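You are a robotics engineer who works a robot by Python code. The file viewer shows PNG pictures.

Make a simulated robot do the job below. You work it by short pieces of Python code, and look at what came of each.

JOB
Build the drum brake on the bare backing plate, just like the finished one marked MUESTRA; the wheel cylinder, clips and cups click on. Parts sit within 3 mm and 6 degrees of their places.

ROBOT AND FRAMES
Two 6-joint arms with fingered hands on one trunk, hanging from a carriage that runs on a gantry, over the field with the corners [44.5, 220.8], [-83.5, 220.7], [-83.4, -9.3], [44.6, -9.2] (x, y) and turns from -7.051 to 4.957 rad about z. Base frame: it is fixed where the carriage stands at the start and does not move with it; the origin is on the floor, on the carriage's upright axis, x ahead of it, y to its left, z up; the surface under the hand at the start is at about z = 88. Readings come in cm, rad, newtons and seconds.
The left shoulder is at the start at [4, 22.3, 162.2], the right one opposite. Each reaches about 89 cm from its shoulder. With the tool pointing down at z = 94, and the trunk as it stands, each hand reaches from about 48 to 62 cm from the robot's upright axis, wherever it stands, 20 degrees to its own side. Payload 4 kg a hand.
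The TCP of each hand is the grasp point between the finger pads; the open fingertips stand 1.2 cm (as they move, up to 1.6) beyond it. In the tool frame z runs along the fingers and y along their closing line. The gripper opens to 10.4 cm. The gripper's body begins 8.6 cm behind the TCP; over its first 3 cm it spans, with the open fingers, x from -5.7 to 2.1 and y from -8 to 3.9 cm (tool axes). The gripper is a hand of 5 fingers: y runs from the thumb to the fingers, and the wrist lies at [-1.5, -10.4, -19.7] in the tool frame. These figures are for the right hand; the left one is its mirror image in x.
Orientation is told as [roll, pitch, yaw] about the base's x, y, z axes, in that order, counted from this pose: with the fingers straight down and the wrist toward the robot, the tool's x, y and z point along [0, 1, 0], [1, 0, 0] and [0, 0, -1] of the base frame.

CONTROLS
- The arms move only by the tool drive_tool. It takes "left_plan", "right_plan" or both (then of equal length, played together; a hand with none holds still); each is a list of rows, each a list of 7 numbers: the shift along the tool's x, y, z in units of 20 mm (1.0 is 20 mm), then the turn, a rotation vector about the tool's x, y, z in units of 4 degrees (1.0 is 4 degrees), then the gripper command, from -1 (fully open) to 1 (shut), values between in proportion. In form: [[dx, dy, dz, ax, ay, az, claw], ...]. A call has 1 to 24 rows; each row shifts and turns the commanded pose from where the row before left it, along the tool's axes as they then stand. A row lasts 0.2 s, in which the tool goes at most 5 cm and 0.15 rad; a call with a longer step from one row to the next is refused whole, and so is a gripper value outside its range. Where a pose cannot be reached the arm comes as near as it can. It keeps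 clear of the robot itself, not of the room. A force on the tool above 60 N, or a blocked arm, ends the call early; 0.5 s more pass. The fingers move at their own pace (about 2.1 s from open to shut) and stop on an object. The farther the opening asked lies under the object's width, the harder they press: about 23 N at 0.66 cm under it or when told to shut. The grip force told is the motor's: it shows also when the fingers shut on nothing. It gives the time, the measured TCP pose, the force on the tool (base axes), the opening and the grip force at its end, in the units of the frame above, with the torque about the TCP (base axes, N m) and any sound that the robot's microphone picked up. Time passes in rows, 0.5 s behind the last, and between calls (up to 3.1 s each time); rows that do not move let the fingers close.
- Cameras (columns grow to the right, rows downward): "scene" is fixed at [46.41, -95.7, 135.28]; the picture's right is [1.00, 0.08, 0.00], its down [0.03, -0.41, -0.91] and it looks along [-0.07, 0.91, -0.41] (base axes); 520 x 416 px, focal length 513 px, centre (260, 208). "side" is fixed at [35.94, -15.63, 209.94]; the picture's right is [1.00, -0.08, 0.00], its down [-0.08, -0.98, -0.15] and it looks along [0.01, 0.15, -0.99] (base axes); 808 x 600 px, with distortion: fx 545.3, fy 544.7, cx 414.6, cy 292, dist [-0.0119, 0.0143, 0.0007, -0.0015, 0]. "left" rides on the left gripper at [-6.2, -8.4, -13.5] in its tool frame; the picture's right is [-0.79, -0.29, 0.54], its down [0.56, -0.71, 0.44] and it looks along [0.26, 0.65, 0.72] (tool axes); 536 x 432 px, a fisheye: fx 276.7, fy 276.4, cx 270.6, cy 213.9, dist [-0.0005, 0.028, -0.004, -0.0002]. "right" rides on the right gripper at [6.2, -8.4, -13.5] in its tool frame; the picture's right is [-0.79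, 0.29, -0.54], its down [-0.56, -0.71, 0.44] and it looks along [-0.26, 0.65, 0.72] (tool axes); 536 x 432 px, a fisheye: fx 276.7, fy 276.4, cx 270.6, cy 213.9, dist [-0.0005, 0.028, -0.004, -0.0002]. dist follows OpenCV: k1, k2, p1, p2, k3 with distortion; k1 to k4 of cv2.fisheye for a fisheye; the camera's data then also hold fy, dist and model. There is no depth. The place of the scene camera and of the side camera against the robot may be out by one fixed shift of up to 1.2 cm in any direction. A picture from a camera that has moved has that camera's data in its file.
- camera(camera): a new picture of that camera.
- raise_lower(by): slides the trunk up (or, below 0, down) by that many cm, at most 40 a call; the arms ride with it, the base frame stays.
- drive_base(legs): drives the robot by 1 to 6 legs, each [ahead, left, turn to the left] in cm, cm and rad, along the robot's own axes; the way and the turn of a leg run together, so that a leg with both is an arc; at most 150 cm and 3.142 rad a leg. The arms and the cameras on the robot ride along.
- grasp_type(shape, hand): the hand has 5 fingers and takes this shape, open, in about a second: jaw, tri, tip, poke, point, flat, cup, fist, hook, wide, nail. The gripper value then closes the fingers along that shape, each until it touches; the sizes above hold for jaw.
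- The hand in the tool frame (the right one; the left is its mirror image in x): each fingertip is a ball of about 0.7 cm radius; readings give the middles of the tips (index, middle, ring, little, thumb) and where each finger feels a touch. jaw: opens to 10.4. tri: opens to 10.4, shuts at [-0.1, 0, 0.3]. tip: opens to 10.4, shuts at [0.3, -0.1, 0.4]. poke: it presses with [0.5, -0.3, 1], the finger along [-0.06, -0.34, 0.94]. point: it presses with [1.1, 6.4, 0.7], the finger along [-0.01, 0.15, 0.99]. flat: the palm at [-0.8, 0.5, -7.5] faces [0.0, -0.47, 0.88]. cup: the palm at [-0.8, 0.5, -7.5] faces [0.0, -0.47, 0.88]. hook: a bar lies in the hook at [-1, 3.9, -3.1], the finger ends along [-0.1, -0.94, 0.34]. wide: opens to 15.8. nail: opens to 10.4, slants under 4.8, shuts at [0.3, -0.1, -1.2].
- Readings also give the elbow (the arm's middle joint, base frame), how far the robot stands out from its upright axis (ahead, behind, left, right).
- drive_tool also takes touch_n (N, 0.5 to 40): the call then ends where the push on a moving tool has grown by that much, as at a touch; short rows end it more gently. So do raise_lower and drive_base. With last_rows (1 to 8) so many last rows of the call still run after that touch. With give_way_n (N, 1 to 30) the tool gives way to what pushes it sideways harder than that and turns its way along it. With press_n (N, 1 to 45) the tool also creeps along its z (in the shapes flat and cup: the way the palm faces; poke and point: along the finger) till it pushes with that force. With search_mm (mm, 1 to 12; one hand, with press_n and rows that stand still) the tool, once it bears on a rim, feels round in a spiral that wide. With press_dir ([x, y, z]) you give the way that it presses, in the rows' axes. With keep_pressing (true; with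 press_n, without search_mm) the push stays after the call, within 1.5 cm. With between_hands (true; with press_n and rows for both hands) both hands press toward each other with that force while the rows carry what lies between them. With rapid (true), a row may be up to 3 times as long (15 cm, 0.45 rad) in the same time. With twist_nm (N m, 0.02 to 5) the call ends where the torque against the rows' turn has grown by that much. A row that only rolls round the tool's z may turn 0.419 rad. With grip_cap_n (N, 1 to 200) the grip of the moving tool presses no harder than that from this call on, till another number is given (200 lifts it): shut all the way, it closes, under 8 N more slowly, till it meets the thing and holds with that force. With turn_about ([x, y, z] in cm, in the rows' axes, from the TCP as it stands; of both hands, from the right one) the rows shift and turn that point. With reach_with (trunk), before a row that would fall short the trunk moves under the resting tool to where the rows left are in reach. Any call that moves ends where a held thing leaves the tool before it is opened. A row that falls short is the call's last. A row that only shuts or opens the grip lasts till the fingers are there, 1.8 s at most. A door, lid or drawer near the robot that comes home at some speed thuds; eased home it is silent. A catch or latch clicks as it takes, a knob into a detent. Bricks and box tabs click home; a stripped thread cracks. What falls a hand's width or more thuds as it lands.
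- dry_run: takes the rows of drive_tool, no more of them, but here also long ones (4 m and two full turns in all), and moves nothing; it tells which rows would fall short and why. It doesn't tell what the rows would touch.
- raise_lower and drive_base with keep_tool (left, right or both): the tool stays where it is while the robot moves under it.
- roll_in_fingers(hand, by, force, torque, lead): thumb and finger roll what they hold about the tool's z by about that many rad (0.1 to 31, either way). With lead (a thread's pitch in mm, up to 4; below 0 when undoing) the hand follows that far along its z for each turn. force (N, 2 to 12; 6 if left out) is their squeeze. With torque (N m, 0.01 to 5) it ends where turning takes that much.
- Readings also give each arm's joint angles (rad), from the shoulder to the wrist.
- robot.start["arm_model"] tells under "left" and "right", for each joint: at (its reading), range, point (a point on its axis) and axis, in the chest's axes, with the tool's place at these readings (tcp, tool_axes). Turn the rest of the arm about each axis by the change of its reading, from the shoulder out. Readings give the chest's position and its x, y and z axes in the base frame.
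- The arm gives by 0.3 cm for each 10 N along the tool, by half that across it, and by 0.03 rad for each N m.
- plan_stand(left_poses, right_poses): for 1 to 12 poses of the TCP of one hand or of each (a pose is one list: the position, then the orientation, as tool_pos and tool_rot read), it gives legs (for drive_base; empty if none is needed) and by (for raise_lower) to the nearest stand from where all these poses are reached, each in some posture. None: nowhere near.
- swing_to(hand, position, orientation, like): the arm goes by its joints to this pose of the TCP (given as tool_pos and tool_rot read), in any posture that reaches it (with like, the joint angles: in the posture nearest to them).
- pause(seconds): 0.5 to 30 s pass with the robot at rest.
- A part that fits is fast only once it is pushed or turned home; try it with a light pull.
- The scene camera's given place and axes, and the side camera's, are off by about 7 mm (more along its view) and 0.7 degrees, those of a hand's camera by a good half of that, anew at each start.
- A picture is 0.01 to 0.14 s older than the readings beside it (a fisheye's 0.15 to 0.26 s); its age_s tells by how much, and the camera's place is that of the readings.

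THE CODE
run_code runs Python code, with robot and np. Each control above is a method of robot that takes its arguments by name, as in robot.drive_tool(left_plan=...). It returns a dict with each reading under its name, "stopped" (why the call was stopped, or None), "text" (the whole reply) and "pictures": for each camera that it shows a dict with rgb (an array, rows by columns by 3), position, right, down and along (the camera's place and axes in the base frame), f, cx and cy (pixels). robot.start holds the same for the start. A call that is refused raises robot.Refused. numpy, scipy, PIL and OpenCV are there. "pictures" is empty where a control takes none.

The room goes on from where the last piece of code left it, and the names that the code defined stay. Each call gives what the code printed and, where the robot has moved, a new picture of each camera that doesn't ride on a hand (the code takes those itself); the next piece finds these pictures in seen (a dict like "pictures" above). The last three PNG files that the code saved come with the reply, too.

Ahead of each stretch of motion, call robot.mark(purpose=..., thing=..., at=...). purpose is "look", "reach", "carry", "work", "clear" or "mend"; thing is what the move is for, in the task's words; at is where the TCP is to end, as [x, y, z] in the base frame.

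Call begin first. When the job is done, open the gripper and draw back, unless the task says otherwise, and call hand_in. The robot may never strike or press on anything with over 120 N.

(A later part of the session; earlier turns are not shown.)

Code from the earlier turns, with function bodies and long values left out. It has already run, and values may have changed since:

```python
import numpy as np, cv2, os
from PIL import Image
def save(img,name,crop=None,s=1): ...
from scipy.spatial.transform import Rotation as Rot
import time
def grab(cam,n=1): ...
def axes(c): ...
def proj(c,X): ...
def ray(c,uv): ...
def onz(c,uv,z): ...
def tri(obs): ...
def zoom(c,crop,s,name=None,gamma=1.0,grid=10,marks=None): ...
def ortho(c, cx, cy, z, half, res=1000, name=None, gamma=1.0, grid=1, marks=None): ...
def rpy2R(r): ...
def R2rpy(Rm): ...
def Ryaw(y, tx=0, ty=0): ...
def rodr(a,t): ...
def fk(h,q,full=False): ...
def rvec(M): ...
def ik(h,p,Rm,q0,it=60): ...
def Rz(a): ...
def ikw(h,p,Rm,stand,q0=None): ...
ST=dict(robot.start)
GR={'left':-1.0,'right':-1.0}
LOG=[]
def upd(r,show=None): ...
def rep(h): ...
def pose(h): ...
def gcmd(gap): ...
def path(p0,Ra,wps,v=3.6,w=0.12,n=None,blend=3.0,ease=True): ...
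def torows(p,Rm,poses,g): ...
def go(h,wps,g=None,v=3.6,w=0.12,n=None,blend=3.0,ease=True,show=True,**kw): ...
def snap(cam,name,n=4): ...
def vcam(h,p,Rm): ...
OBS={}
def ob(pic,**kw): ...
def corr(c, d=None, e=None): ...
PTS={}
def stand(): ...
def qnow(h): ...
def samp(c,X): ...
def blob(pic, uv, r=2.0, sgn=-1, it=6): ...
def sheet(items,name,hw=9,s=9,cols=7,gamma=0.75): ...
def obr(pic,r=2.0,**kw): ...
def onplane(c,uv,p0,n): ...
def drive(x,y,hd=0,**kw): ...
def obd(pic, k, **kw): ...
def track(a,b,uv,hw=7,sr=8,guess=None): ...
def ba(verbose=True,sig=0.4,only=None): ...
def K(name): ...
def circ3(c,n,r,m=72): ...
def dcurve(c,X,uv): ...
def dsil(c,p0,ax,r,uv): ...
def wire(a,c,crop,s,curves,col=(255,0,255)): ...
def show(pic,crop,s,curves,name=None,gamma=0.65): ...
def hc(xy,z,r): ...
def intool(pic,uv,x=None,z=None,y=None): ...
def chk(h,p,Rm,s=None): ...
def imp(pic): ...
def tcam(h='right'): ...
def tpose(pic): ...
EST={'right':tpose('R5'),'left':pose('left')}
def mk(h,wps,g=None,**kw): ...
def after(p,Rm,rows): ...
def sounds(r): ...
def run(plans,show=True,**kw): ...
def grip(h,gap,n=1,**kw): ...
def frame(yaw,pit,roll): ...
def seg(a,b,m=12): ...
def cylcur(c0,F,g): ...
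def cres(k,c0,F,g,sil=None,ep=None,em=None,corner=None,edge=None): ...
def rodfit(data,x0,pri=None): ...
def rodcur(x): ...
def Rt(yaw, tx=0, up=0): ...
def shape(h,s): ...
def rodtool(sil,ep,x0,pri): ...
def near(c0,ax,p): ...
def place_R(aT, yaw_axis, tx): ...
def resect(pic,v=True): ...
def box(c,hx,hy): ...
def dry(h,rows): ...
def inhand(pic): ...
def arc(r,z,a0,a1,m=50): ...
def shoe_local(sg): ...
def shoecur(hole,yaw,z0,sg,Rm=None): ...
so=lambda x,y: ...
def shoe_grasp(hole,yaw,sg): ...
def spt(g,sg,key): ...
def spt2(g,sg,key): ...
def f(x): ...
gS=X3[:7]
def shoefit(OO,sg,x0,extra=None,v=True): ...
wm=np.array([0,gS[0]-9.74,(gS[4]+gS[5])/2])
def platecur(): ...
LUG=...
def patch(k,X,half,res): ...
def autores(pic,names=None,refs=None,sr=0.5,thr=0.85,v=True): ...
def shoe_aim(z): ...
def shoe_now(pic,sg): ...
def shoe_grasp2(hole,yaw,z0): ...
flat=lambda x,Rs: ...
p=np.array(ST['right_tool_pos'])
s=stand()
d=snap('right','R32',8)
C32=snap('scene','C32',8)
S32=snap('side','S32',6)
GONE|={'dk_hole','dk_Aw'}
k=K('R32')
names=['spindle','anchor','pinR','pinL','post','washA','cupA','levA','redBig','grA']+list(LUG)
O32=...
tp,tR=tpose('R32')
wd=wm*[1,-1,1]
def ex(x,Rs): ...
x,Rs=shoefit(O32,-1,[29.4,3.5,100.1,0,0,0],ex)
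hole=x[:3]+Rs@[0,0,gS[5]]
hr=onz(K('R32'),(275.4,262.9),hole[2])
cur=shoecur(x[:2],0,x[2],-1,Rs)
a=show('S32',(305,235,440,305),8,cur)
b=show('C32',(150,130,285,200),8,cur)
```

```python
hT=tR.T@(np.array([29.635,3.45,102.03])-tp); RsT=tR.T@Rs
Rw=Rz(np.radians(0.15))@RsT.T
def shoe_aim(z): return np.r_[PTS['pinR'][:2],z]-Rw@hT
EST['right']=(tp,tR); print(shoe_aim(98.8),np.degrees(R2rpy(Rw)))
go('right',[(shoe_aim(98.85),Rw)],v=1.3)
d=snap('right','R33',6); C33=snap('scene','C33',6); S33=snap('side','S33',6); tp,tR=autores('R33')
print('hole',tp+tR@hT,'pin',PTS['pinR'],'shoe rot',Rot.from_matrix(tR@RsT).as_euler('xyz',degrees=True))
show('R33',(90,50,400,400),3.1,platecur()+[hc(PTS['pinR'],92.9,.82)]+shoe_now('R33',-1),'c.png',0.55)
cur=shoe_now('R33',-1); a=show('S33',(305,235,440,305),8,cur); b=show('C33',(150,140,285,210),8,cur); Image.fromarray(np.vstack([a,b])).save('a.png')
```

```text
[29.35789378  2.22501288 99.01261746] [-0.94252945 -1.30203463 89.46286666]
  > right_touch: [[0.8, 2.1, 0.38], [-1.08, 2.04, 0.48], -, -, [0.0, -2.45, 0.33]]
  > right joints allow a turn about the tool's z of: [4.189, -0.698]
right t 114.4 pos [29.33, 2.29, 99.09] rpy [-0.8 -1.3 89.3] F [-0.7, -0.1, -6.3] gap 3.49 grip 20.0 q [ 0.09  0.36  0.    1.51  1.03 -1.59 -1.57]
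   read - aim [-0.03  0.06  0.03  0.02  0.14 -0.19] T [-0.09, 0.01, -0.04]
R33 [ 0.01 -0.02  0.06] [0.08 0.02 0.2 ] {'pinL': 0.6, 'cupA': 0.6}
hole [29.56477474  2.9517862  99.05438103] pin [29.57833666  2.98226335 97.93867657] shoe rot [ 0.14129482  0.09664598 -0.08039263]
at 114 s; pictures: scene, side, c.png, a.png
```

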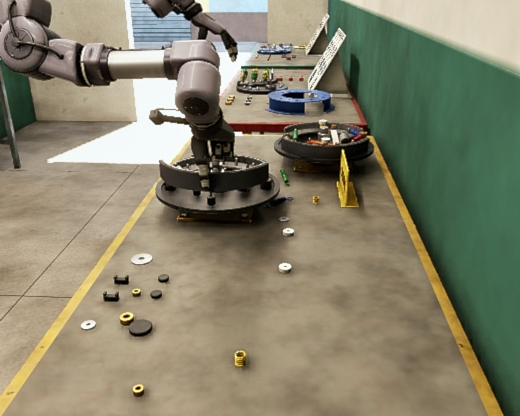

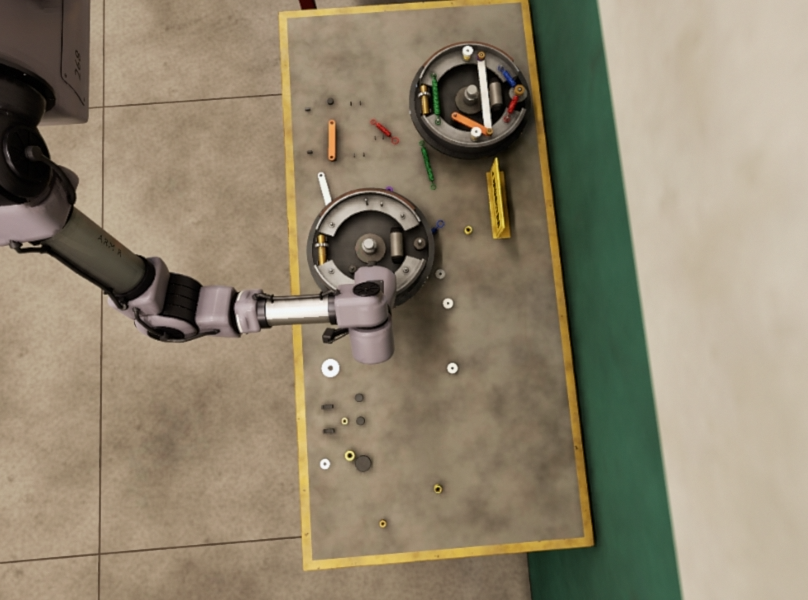

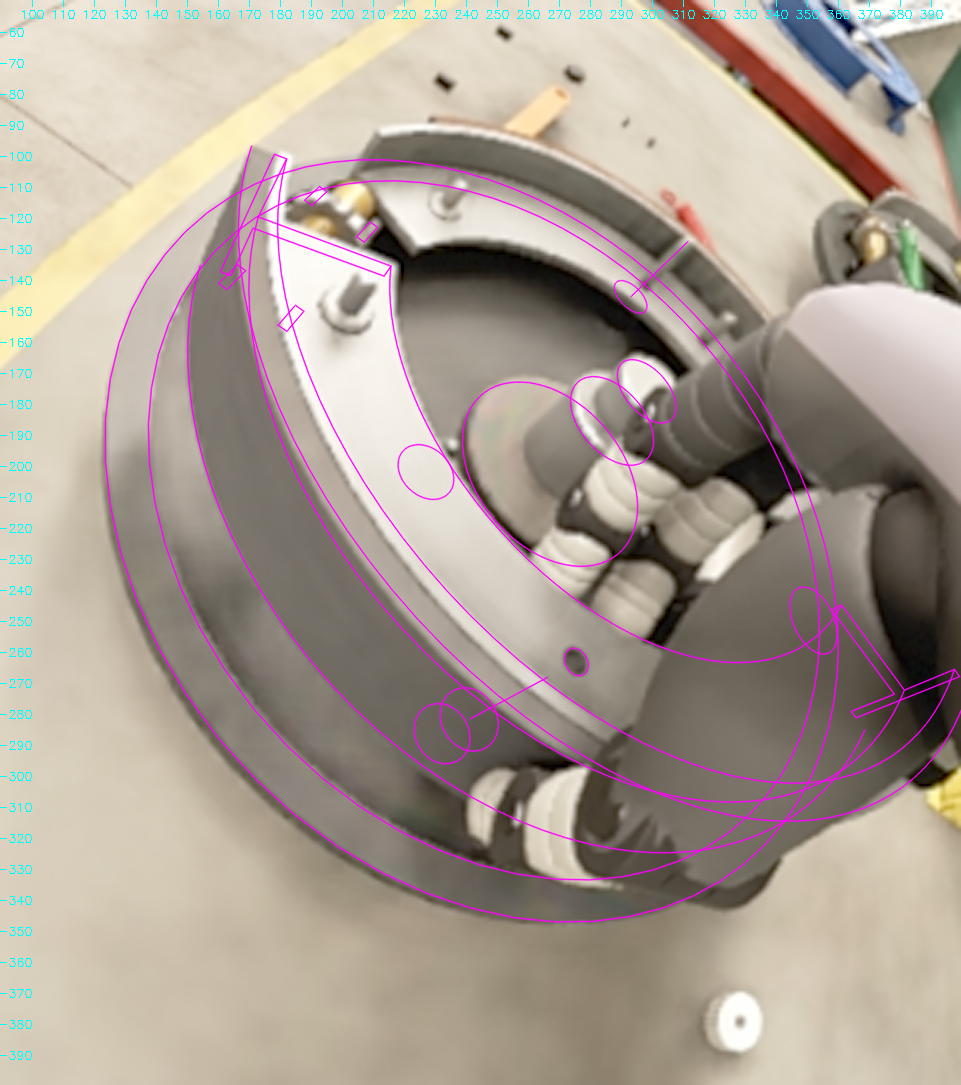

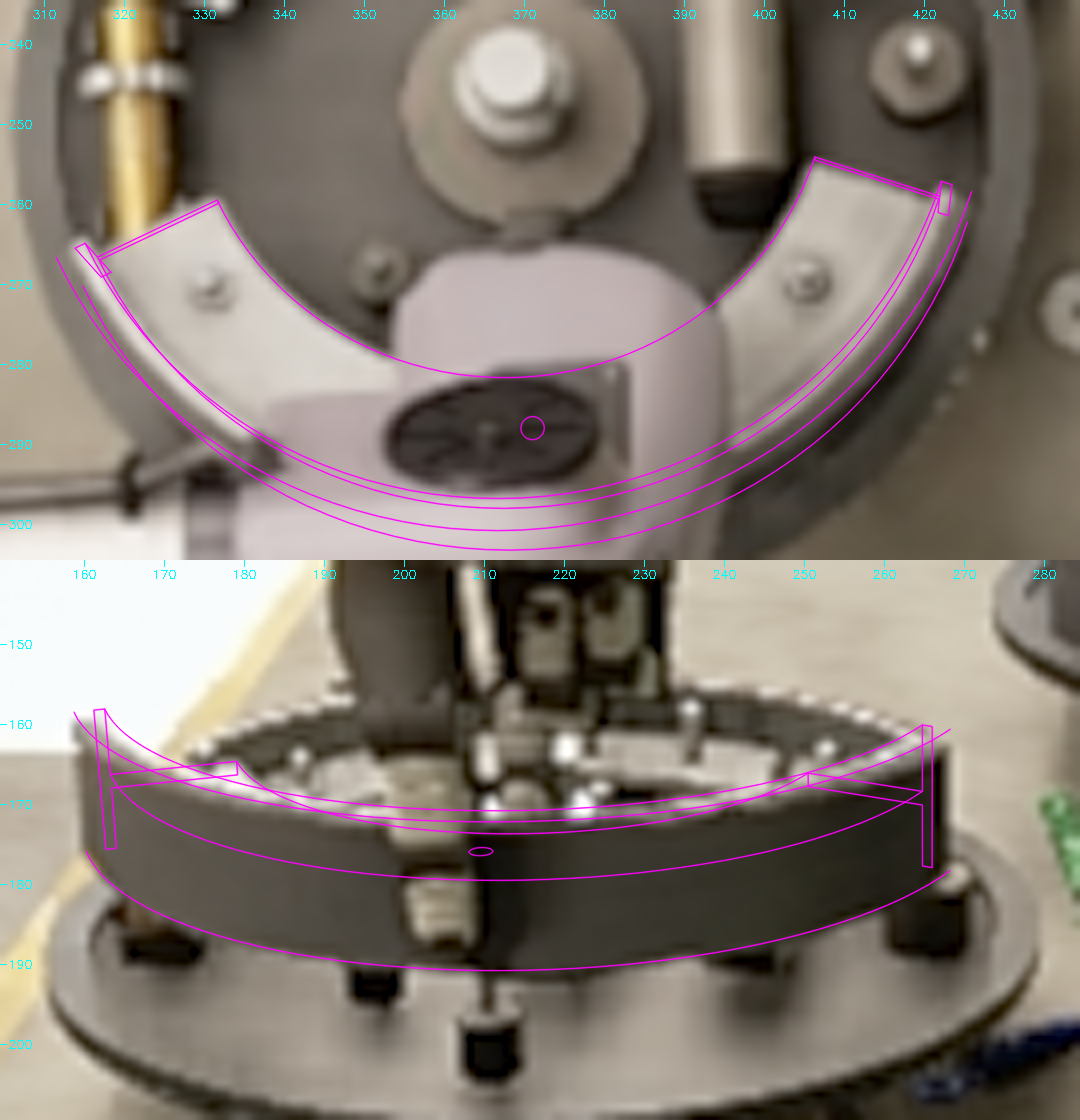

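```python
tp=tp+[0,0,-0.12]; EST['right']=(tp,tR)
zs=[98.7,98.5,98.35,98.2,98.05,97.9,97.7,97.45,97.1,96.75,96.4,96.1,95.8,95.55,95.35,95.2,95.05,94.9,94.75,94.6]
rows=torows(tp,tR,[(shoe_aim(z),Rw) for z in zs],GR['right'])
r=run({'right':rows},touch_n=3)
d=snap('right','R34',6); C34=snap('scene','C34',6); S34=snap('side','S34',6)
cur=shoecur(PTS['pinR'],0.1,92.88,-1); a=show('S34',(305,235,440,305),8,cur); b=show('C34',(150,150,285,220),8,cur); Image.fromarray(np.vstack([a,b])).save('a.png')
zoom(d,(130,60,350,330),4,'b.png',0.6)
```

```text
STOPPED: stopped in row 20 (right hand): the force on the tool changed by as much as was asked; the commanded pose now lies on the row's line, as far along as the tool got
  > right_touch: [[0.82, 2.08, 0.43], [-1.11, 2.17, 0.42], -, -, [-0.11, -2.36, 0.3]]
  > right joints allow a turn about the tool's z of: [4.538, -1.396]
  > stopped in row 20 (right hand): the force on the tool changed by as much as was asked; the commanded pose now lies on the row's line, as far along as the tool got
right t 118.8 pos [29.35, 2.39, 95.34] rpy [-0.9 -1.3 89.7] F [-0.3, 0.6, -4.0] gap 3.47 grip 20.4 q [ 0.13  0.32  0.    1.34  0.98 -1.53 -1.7 ]
   read - aim [-0.01  0.16  0.53  0.02  0.03  0.21] T [0.03, 0.02, -0.03]
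at 119 s; pictures: scene, side, a.png, b.png
```

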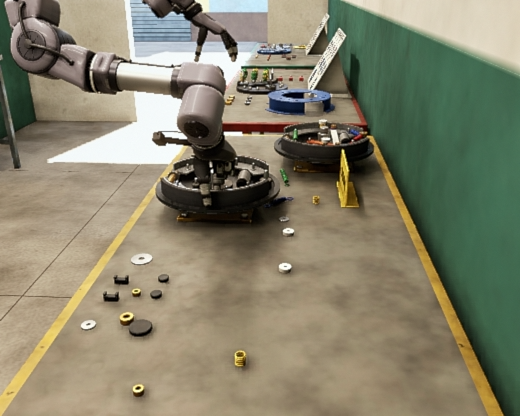

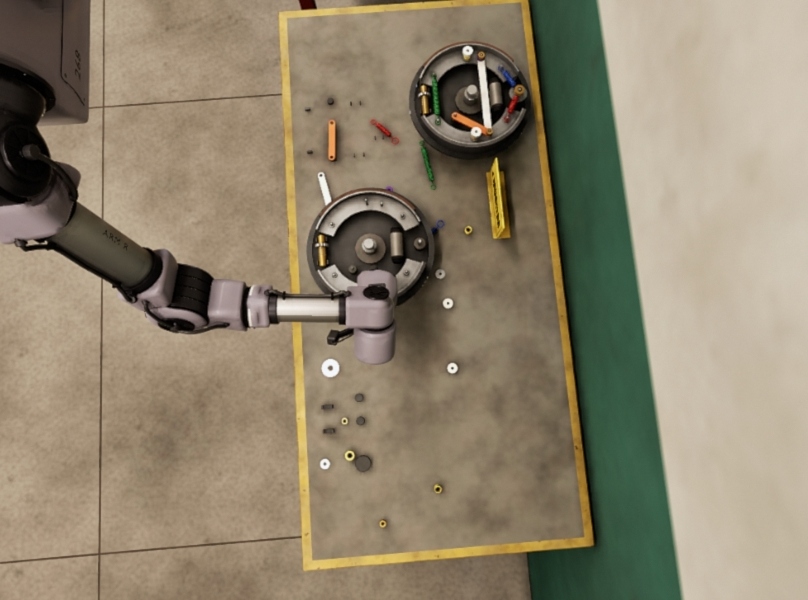

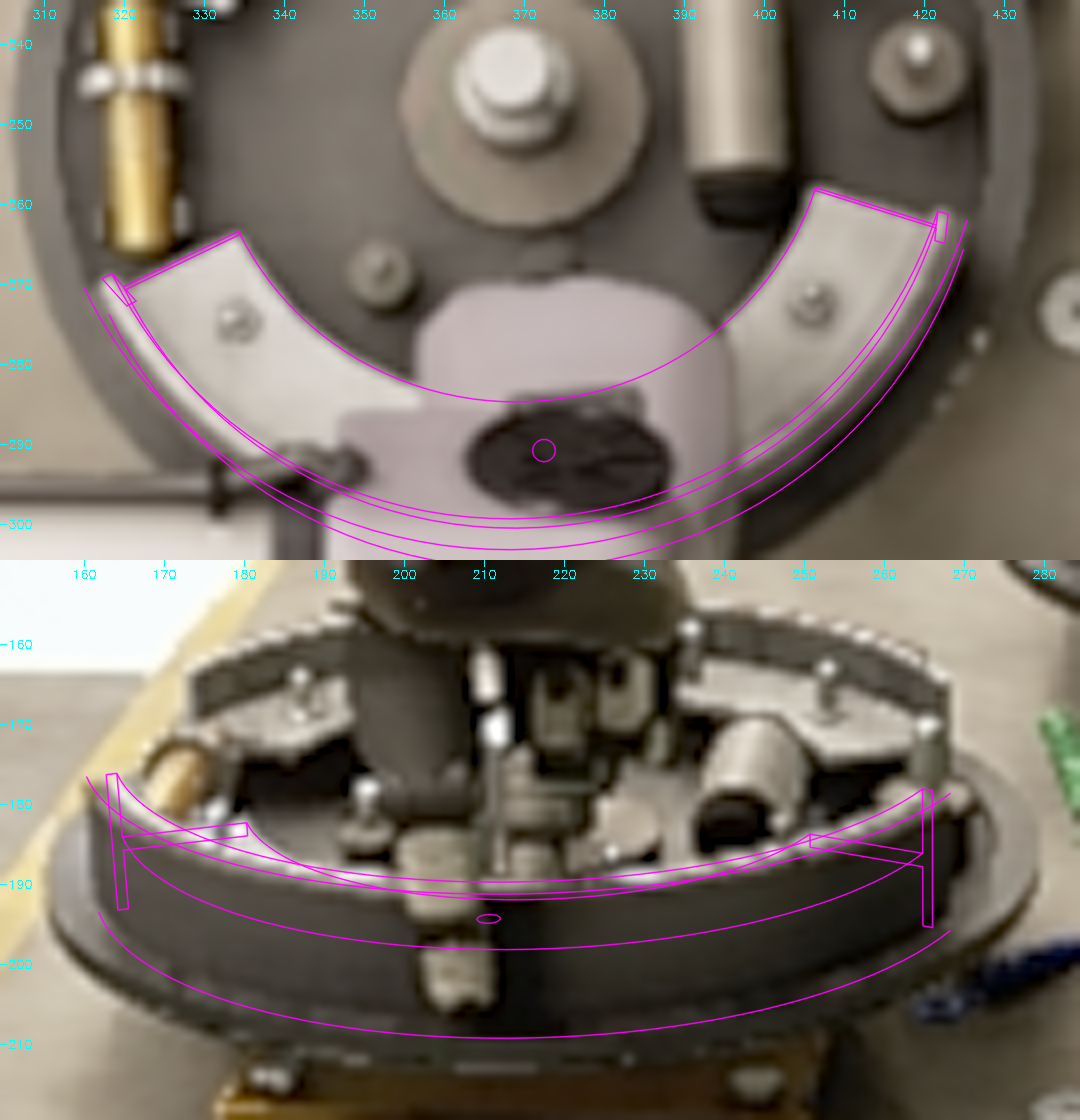

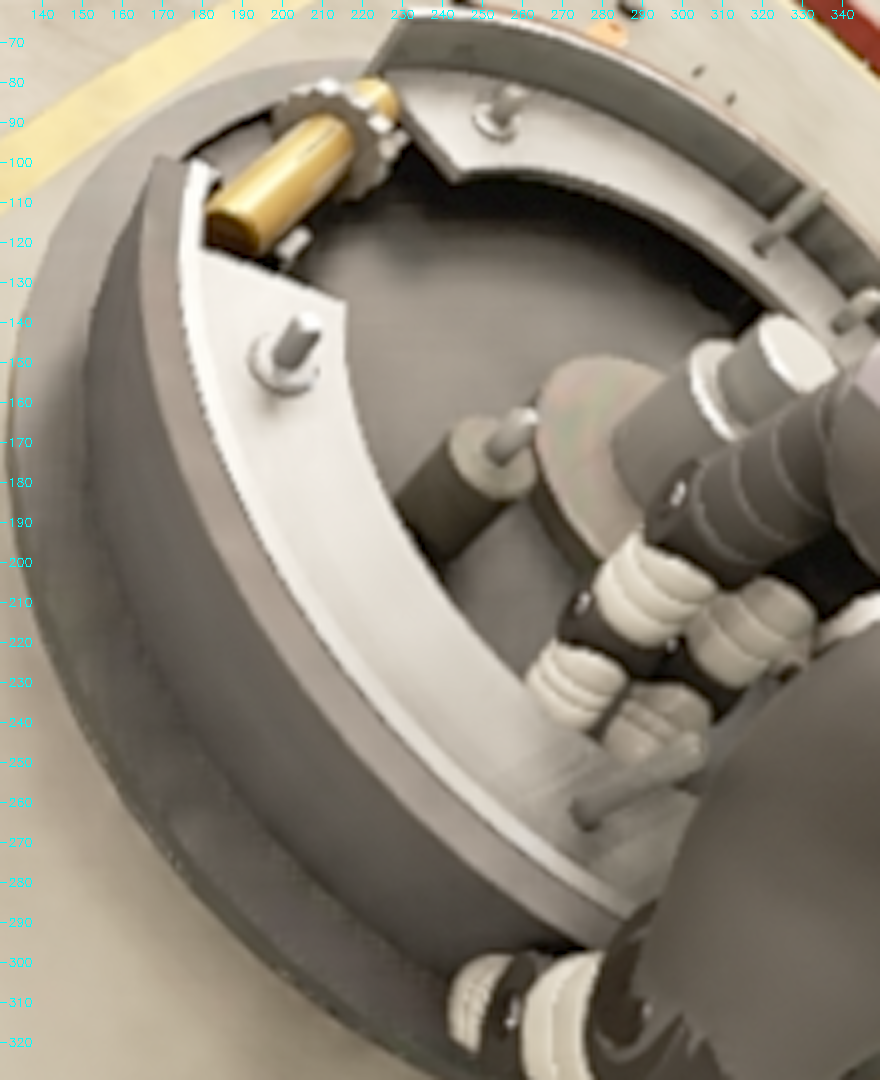

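```python
p,Rm=EST['right']; p1=p+[0,0,-0.1]
run({'right':mk('right',[(p1,Rm)],n=1)},show=False)
robot.mark(purpose='clear',thing='dark-lined brake shoe',at=[29.4,2.3,102])
rows=[[0,0,0,0,0,0,gcmd(5.9)]]+torows(p1,Rm,path(p1,Rm,[(p1+[0,0,6.5],Ryaw(88))],v=2.8),gcmd(5.9))
run({'right':rows})
d=snap('right','R35',8); C35=snap('scene','C35',6); S35=snap('side','S35',6)
k=K('R35'); names=['spindle','anchor','pinR','pinL','post','cupA','levA','redBig','redSm','strA']+list(LUG)
sheet([('R35',n,proj(k,PTS[n])[0]) for n in names],'c.png',hw=11,s=9,cols=5)
show('R35',(90,60,400,400),3.1,shoecur(PTS['pinR'],0.1,92.85,-1)+shoecur(PTS['pinL'],0.1,92.85,1),'a.png',0.6)
```

```text
> right_touch: [[0.78, 2.03, 0.4], [-1.08, 2.04, 0.41], -, -, [-0.06, -2.26, 0.31]]
  > right joints allow a turn about the tool's z of: [4.538, -1.396]
  > right joints allow a turn about the tool's z of: [4.014, -0.524]
right t 122.5 pos [29.35, 2.44, 101.55] rpy [-0.1 -0.1 88.2] F [-0.2, -0.7, -0.4] gap 5.98 grip 0.1 q [ 0.08  0.37  0.    1.6   1.02 -1.63 -1.48]
   read - aim [ 0.    0.05 -0.19  0.06 -0.06  0.18] T [0.0, 0.0, 0.01]
at 123 s; pictures: scene, side, c.png, a.png
```

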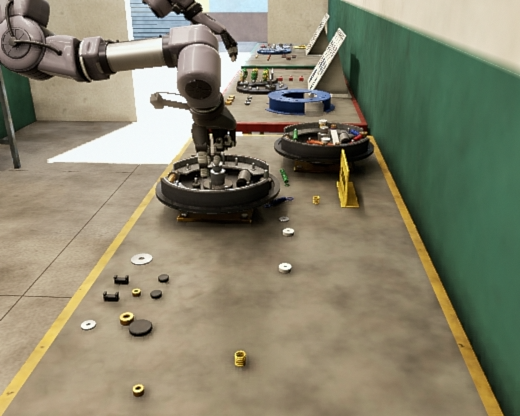

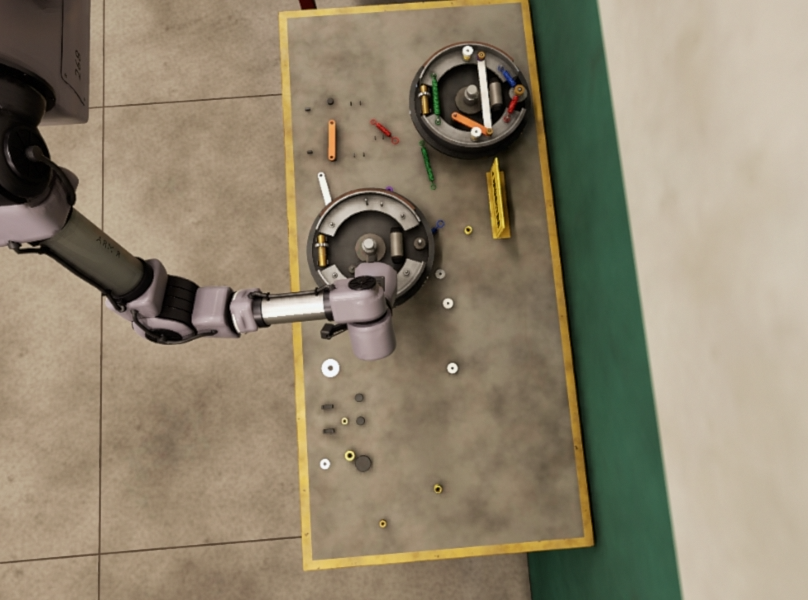

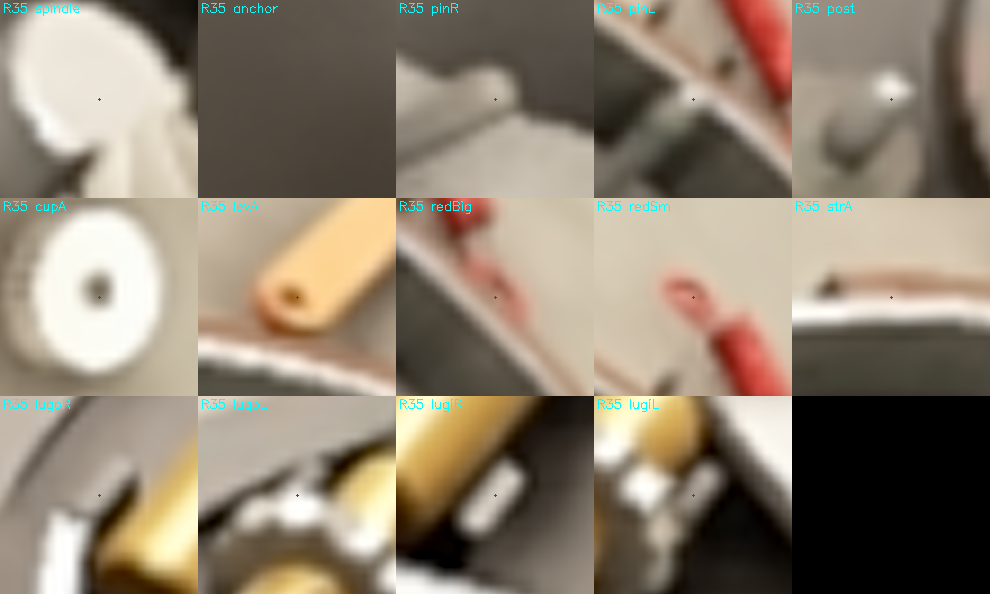

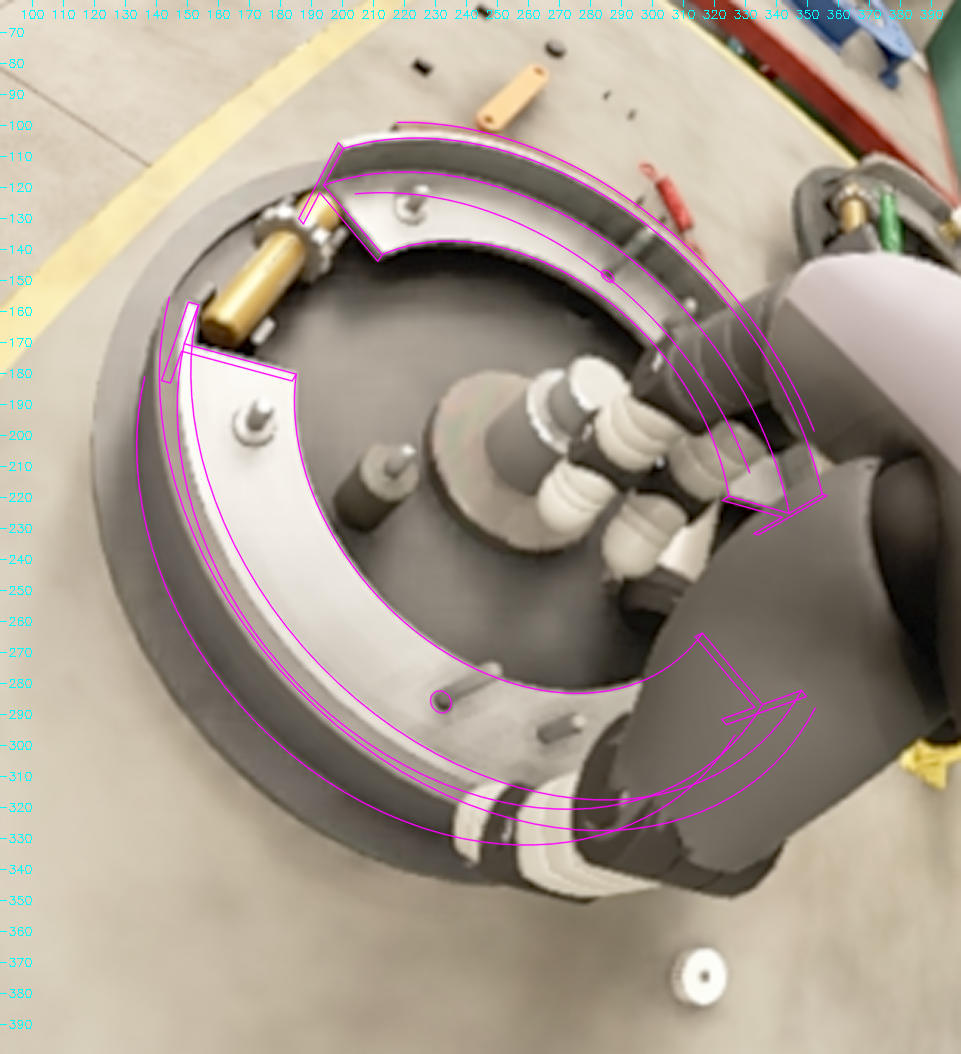

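```python
obd('R35',k,spindle=(-8,-20),pinR=(10,-12),pinL=(-6,-5),post=(0,-12),cupA=(-1,-8),levA=(-7,-2),redSm=(-6,-3),lugiR=(-3,2),lugiL=(6,-2)); resect('R35')
PC=(PTS['pinL'][:2]+PTS['pinR'][:2])/2
loc={'low':(-7.95,5.55,96.3),'strut':(3.15,9.3,96.65),'top':(7.45,6.45,96.55)}
for sn,sg in(('rd',1),('dk',-1)):
    for n,(a,b,z) in loc.items(): PTS[sn+'_'+n]=np.array([PC[0]+a,PC[1]+sg*b,z])
SP=[s+'_'+n for s in('rd','dk') for n in loc]
its=[(p,n) for p,ns in(('R35',['rd_low','rd_strut','dk_low','dk_strut']),('R28',['rd_low','rd_top']),('R27',['rd_low','rd_top']),('S35',['rd_low','rd_strut','rd_top','dk_low','dk_top']),('C35',['rd_low','rd_strut','rd_top','dk_strut','dk_top'])) for n in ns]
K0={p:K(p) for p,n in its}
sheet([(p,n,proj(K0[p],PTS[n])[0]) for p,n in its],'a.png',hw=10,s=9,cols=6,gamma=0.8)
for s in[stand(),(0,33,156,0),(3,33,156,0),(0,33,152,0)]: print(np.round(s),chk('right',(44.7,6.9,88),Ryaw(69),s),chk('right',(29.6,3,96),Ryaw(0),s),chk('right',(29.6,3,101),Ryaw(30),s))
```

```text
R35 [-0.02  0.08 -0.07] [-0.02  0.09  0.14] {'spindle': 1.5, 'pinL': 0.2, 'pinR': 1.0, 'post': 0.4, 'cupA': 0.3, 'redSm': 0.1, 'levA': 0.3, 'lugiR': 0.9, 'lugiL': 0.9}
[-10.  33. 156.  -0.] (False, np.float64(0.53), [0.56, 0.12, 0.6, 0.79, -1.1, -1.61]) (True, np.float64(0.47), [-0.23, 0.07, 1.69, 0.07, -0.81, 0.0]) (True, np.float64(0.65), [-0.21, 0.28, 1.86, 0.57, -1.07, -0.52])
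[  0  33 156   0] (True, np.float64(0.58), [0.27, 0.17, 0.97, 0.86, -1.16, -1.57]) (True, np.float64(0.51), [-0.53, 0.11, 1.89, 0.06, -0.71, 0.05]) (True, np.float64(0.43), [-0.55, 0.39, 2.08, 0.59, -0.9, -0.43])
[  3  33 156   0] (True, np.float64(0.59), [0.16, 0.19, 1.12, 0.87, -1.17, -1.52]) (True, np.float64(0.51), [-0.61, 0.11, 1.93, 0.06, -0.67, 0.06]) (True, np.float64(0.39), [-0.65, 0.41, 2.13, 0.58, -0.84, -0.42])
[  0  33 152   0] (True, np.float64(0.59), [0.19, 0.19, 1.21, 0.84, -1.26, -1.43]) (True, np.float64(0.48), [-0.56, 0.13, 2.04, 0.06, -0.83, 0.08]) (True, np.float64(0.31), [-0.58, 0.47, 2.21, 0.57, -0.95, -0.31])
at 123 s; pictures: a.png
```

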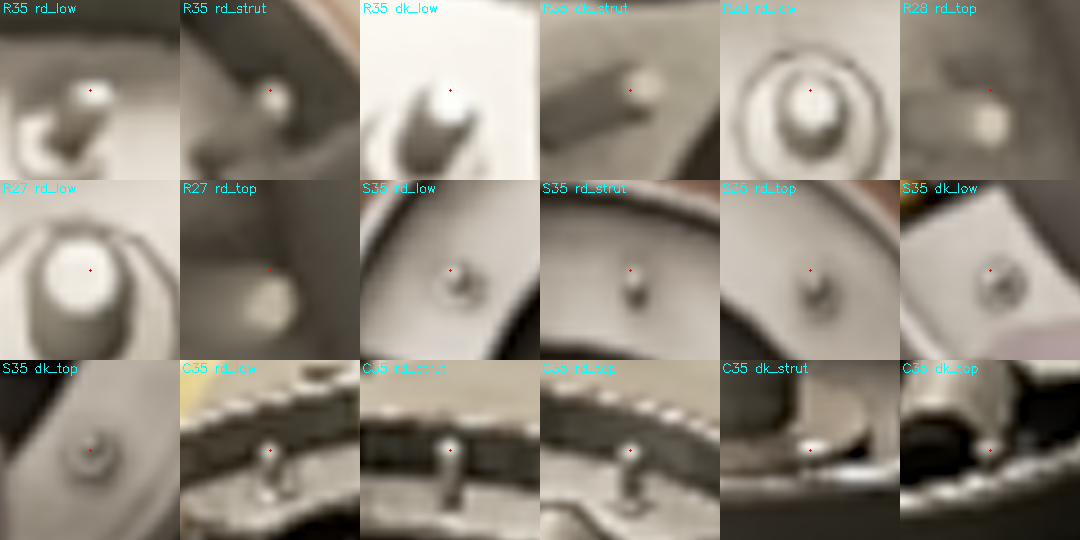

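```python
offs=[(4,3),(4,8),(-1,12),(13,-3),(2,12),(0,33),(-9,7),(1,34),(2,4),(2,7),(2,8),(5,8),(-1,-5),(0,2),(0,-1),(0,1),(2,-4),(-2,-2)]
for (p,n),o in zip(its,offs): obd(p,K0[p],**{n:o})
OBS['spindle'].pop('R35')
for n in list(OBS):
    for p in list(OBS[n]):
        if p in('R26','R30','R33'): OBS[n].pop(p)
def BA(only):
    import io,contextlib
    b=io.StringIO()
    with contextlib.redirect_stdout(b): ba(only=only)
    print('\n'.join(l for l in b.getvalue().split('\n') if l.split(' ')[0] in only or l.startswith('right')))
t=time.time(); BA(SP+['pinL','pinR','anchor','post','washA']); print(time.time()-t)
W=PTS['washA']
robot.mark(purpose='reach',thing='hold-down washer',at=[round(W[0],1),round(W[1],1),88.4])
shape('right','nail'); print(ST['right_fingertips'])
drive(0,33); EST['right']=pose('right')
rows=mk('right',[((45.3,6.2,99.5),Ryaw(72)),((W[0]-0.0,W[1],91.5),Ryaw(69))],g=gcmd(3.2),v=2.2)
if dry('right',rows): run({'right':rows})
print(ST['right_fingertips'])
d=snap('right','R36',8); C36=snap('scene','C36',8)
zoom(d,(0,0,536,432),2,'a.png',0.65,grid=20); zoom(C36,(240,160,330,245),11,'b.png',0.6)
```

```text
right [-0.13 -0.01 -0.05] [-0.28  0.08  0.25] +- [0.05 0.05 0.06]
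anchor     [40.34 12.73 97.15] [0.04 0.04 0.08] S0:0.1 C0:0.3 L0:0.5 R2:0.4 R4:0.4 R3:0.5 R5:0.4 R7:0.3 R8:0.8 R12:0.6 R14:0.2 R15:0.3 R17:0.5
pinL       [29.54 22.4  97.95] [0.04 0.04 0.08] S0:0.3 C0:0.4 L0:0.2 R4:0.0 R7:0.2 R8:0.2 R12:0.1 R14:0.1 R15:0.0 R17:0.4 R25:0.1 R32:0.1 R35:0.3
pinR       [29.58  2.97 97.94] [0.04 0.04 0.08] S0:0.2 C0:0.3 R2:0.2 R4:0.4 R3:0.1 R5:0.3 R7:0.2 R8:0.4 R12:0.2 R35:0.8
post       [25.59  8.05 96.64] [0.04 0.05 0.08] S0:1.1 C0:0.3 R2:0.2 R4:0.3 R3:0.1 R5:0.2 R12:0.2 R14:0.1 R35:0.3
washA      [44.7   6.9  88.15] [0.04 0.06 0.07] R2:0.2 R1:0.1 S2:0.1 R4:0.2 R3:0.3 R18:0.1 R22:0.1 R29:0.4
rd_low     [21.64 18.15 96.33] [0.04 0.05 0.1 ] R35:0.1 R28:0.5 R27:0.3 S35:0.2 C35:0.2
rd_strut   [32.74 21.77 96.73] [0.06 0.11 0.11] R35:0.1 S35:0.0 C35:0.1
dk_low     [21.67  6.91 96.42] [0.05 0.13 0.21] R35:0.1 S35:0.2
dk_strut   [32.77  3.43 96.74] [0.06 0.07 0.11] R35:0.0 C35:0.0
rd_top     [37.04 18.86 96.62] [0.07 0.05 0.1 ] R28:0.3 R27:0.2 S35:0.2 C35:0.0
dk_top     [36.97  6.35 96.56] [0.07 0.11 0.13] S35:0.1 C35:0.1
12.322043418884277
[[1.14, 5.56, 0.4], [-0.97, -0.42, -4.24], [-2.61, -0.72, -5.6], [-4.17, -0.85, -6.2], [0.05, -5.91, 0.22]]
stand [1.3000e-01 3.2900e+01 1.5626e+02 2.0000e-02]
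  > right joints allow a turn about the tool's z of: [2.443, -0.873]
right t 126.8 pos [44.75, 6.96, 91.43] rpy [-0.1  0.3 69.2] F [-0.1, -0.3, -0.6] gap 2.91 grip 0.1 q [ 0.2   0.18  0.    1.18  0.83 -1.24 -1.45]
   read - aim [ 0.05  0.06 -0.07 -0.36  0.02  0.21] T [-0.02, 0.0, 0.0]
[[0.78, 1.84, -1.23], [-0.94, -0.41, -4.79], [-2.61, -0.72, -5.6], [-4.17, -0.85, -6.2], [0.07, -2.1, -1.38]]
at 127 s; pictures: scene, side, a.png, b.png
```

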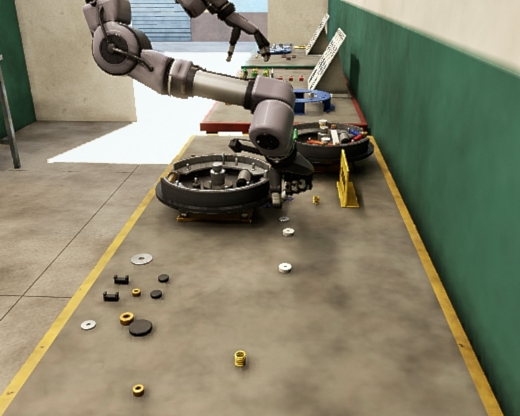

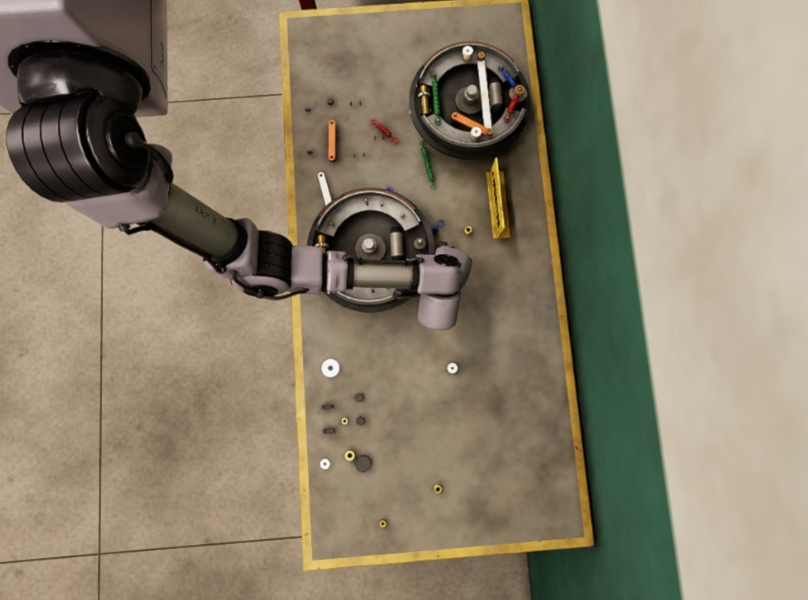

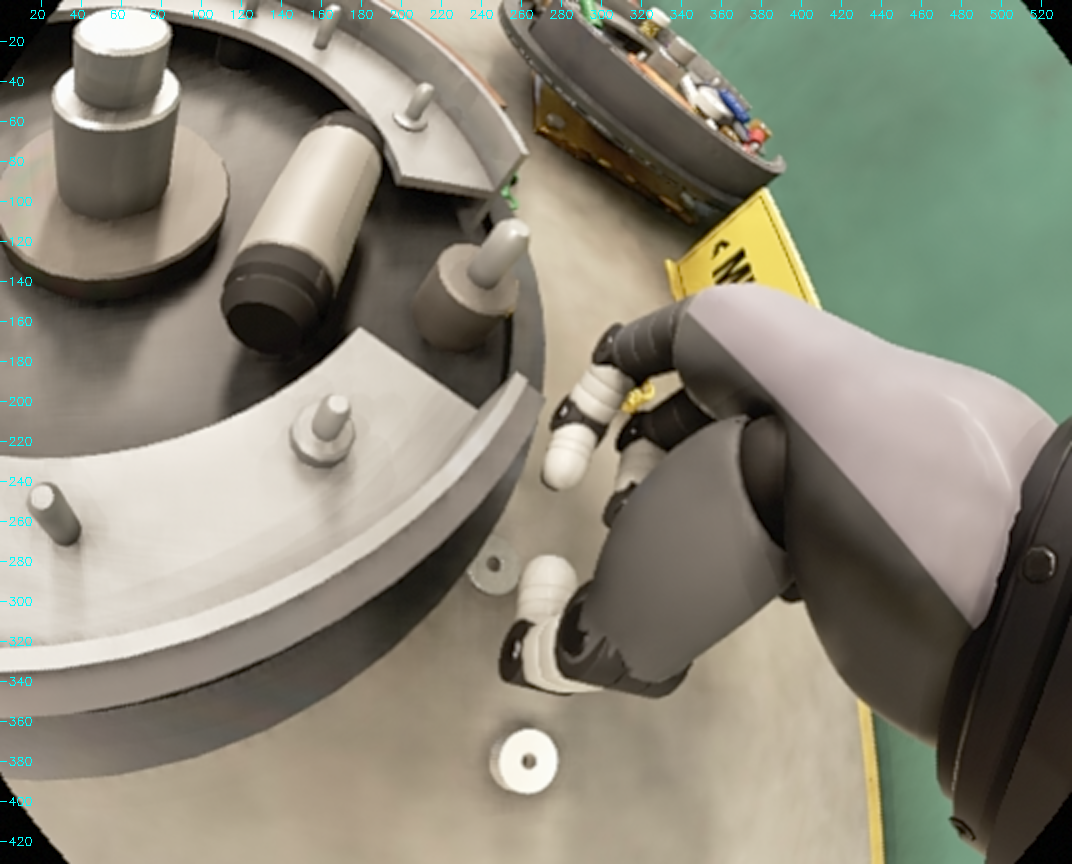

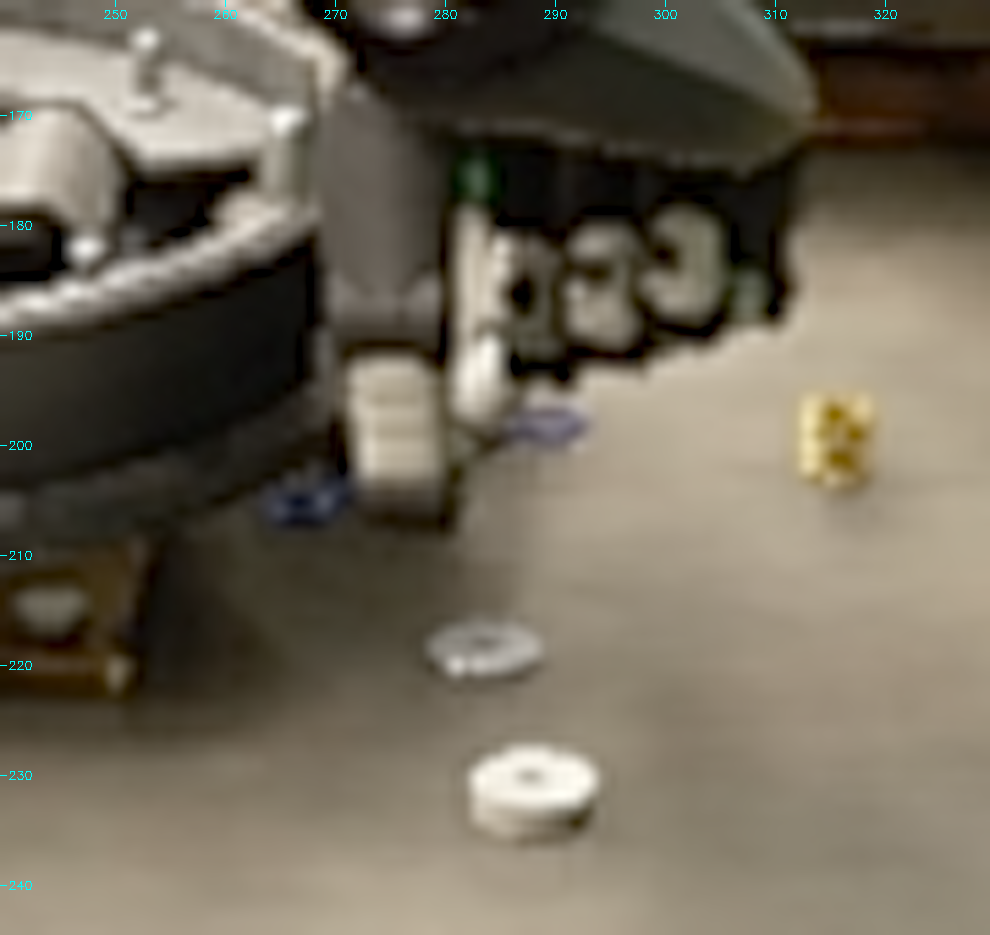

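```python
k=K('R36'); names=['spindle','anchor','dk_top','dk_strut','rd_top','rd_strut','washA','cupA']
sheet([('R36',n,proj(k,PTS[n])[0]) for n in names],'c.png',hw=13,s=9,cols=4,gamma=0.9)
zoom(d,(215,190,335,355),6,'a.png',0.7,marks=proj(tcam(),np.array(ST['right_fingertips'])))
```

```text
at 127 s; pictures: c.png, a.png
```

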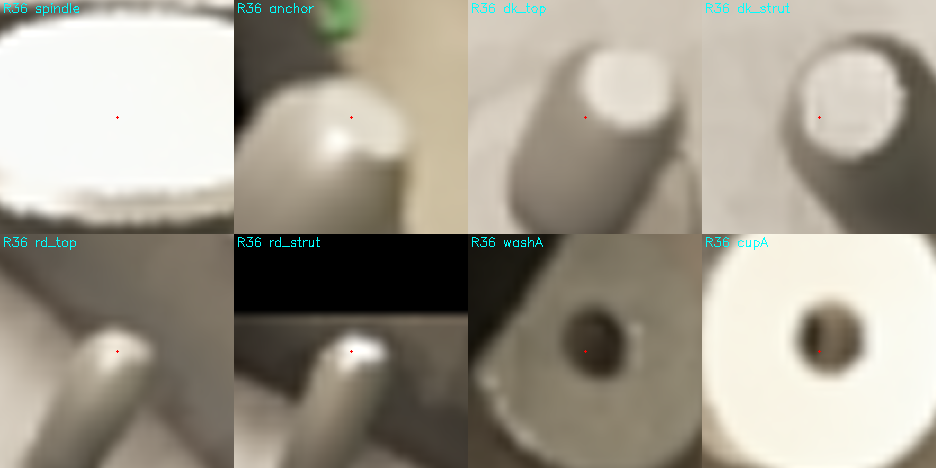

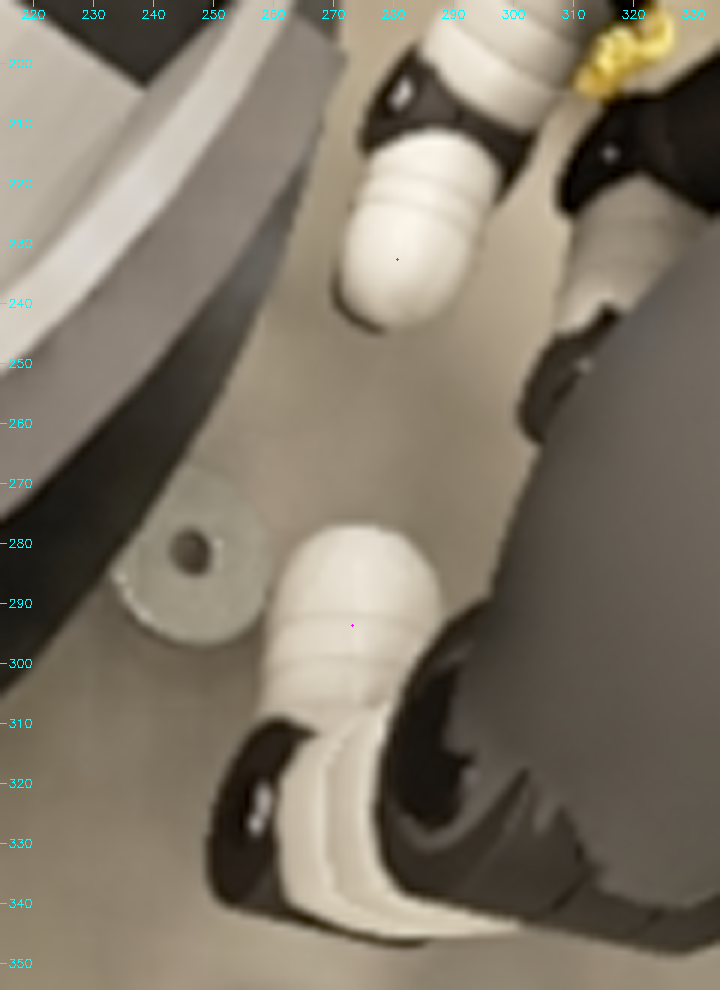

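```python
obd('R36',k,spindle=(12,-8),anchor=(10,0),dk_top=(42,-29),dk_strut=(33,-17),rd_top=(5,-4),rd_strut=(8,-3),washA=(10,-9),cupA=(11,-12))
BA(SP+['anchor','washA','cupA'])
tp,tR=tpose('R36'); EST['right']=(tp,tR); W=onz(K('R36'),OBS['washA']['R36'],PTS['washA'][2]); print(tp,W)
RW=Ryaw(69); G=W-RW@[0.4,-0.13,0]; G[2]=88.0
go('right',[(G,RW)],v=1.3,touch_n=3)
r=run({'right':[[0,0,0,0,0,0,GR['right']]]*4},press_n=3)
d=snap('right','R37',3)
print(ST['right_fingertips'])
zoom(d,(215,180,335,355),6,'a.png',0.7)
```

```text
right [-0.14 -0.02 -0.05] [-0.28  0.09  0.26] +- [0.05 0.05 0.06]
anchor     [40.35 12.73 97.14] [0.04 0.04 0.08] S0:0.1 C0:0.2 L0:0.5 R2:0.4 R4:0.2 R3:0.4 R5:0.6 R7:0.3 R8:0.8 R12:0.6 R14:0.1 R15:0.3 R17:0.5 R36:0.3
cupA       [ 4.581e+01 -3.000e-02  8.866e+01] [0.04 0.04 0.08] L0:0.4 R0:0.2 R2:0.2 R1:0.1 S2:0.2 C2:0.1 R4:0.1 R3:0.2 R18:0.1 R22:0.2 R29:0.3 R32:0.6 R35:0.3 R36:0.1
washA      [44.71  6.91 88.15] [0.04 0.05 0.07] R2:0.1 R1:0.1 S2:0.1 R4:0.2 R3:0.3 R18:0.2 R22:0.1 R29:0.4 R36:0.1
rd_low     [21.64 18.16 96.34] [0.04 0.05 0.1 ] R35:0.1 R28:0.4 R27:0.3 S35:0.1 C35:0.2
rd_strut   [32.74 21.79 96.73] [0.05 0.09 0.09] R35:0.1 S35:0.0 C35:0.1 R36:0.0
dk_low     [21.67  6.93 96.41] [0.05 0.13 0.21] R35:0.1 S35:0.3
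dk_strut   [32.79  3.47 96.71] [0.04 0.04 0.09] R35:0.1 C35:0.2 R36:0.0
rd_top     [37.02 18.86 96.62] [0.04 0.05 0.08] R28:0.3 R27:0.2 S35:0.3 C35:0.1 R36:0.1
dk_top     [37.04  6.43 96.61] [0.04 0.08 0.13] S35:0.4 C35:0.5 R36:0.1
[44.66366003  6.84460631 91.49882177] [44.71232372  6.91841047 88.14975585]
  > right joints allow a turn about the tool's z of: [3.142, -0.349]
right t 128.7 pos [45.27, 7.03, 87.93] rpy [ 0.2 -0.2 68.8] F [0.0, 0.3, -0.1] gap 3.16 grip 0.0 q [ 0.3   0.17  0.    0.92  0.87 -1.14 -1.58]
   read - aim [ 0.14  0.13 -0.07  0.28  0.08 -0.24] T [-0.04, 0.01, -0.01]
  > right_mean force: [-0.12, -0.19, 0.44]
  > right_touch: [[1.11, 1.8, -0.5], -, -, -, -]
  > right joints allow a turn about the tool's z of: [2.967, -0.349]
right t 129.9 pos [45.24, 7.05, 87.48] rpy [ 0.1 -0.2 68.8] F [-1.8, 0.1, 1.9] gap 3.17 grip 0.1 q [ 0.31  0.17  0.    0.88  0.88 -1.13 -1.6 ]
   read - aim [ 0.11  0.15 -0.52  0.23 -0.03 -0.24] T [0.02, 0.06, 0.0]
[[0.83, 2.16, -1.2], [-0.99, -0.37, -4.63], [-2.59, -0.68, -5.44], [-4.24, -1.0, -6.11], [0.02, -2.35, -1.23]]
at 130 s; pictures: scene, side, a.png
```

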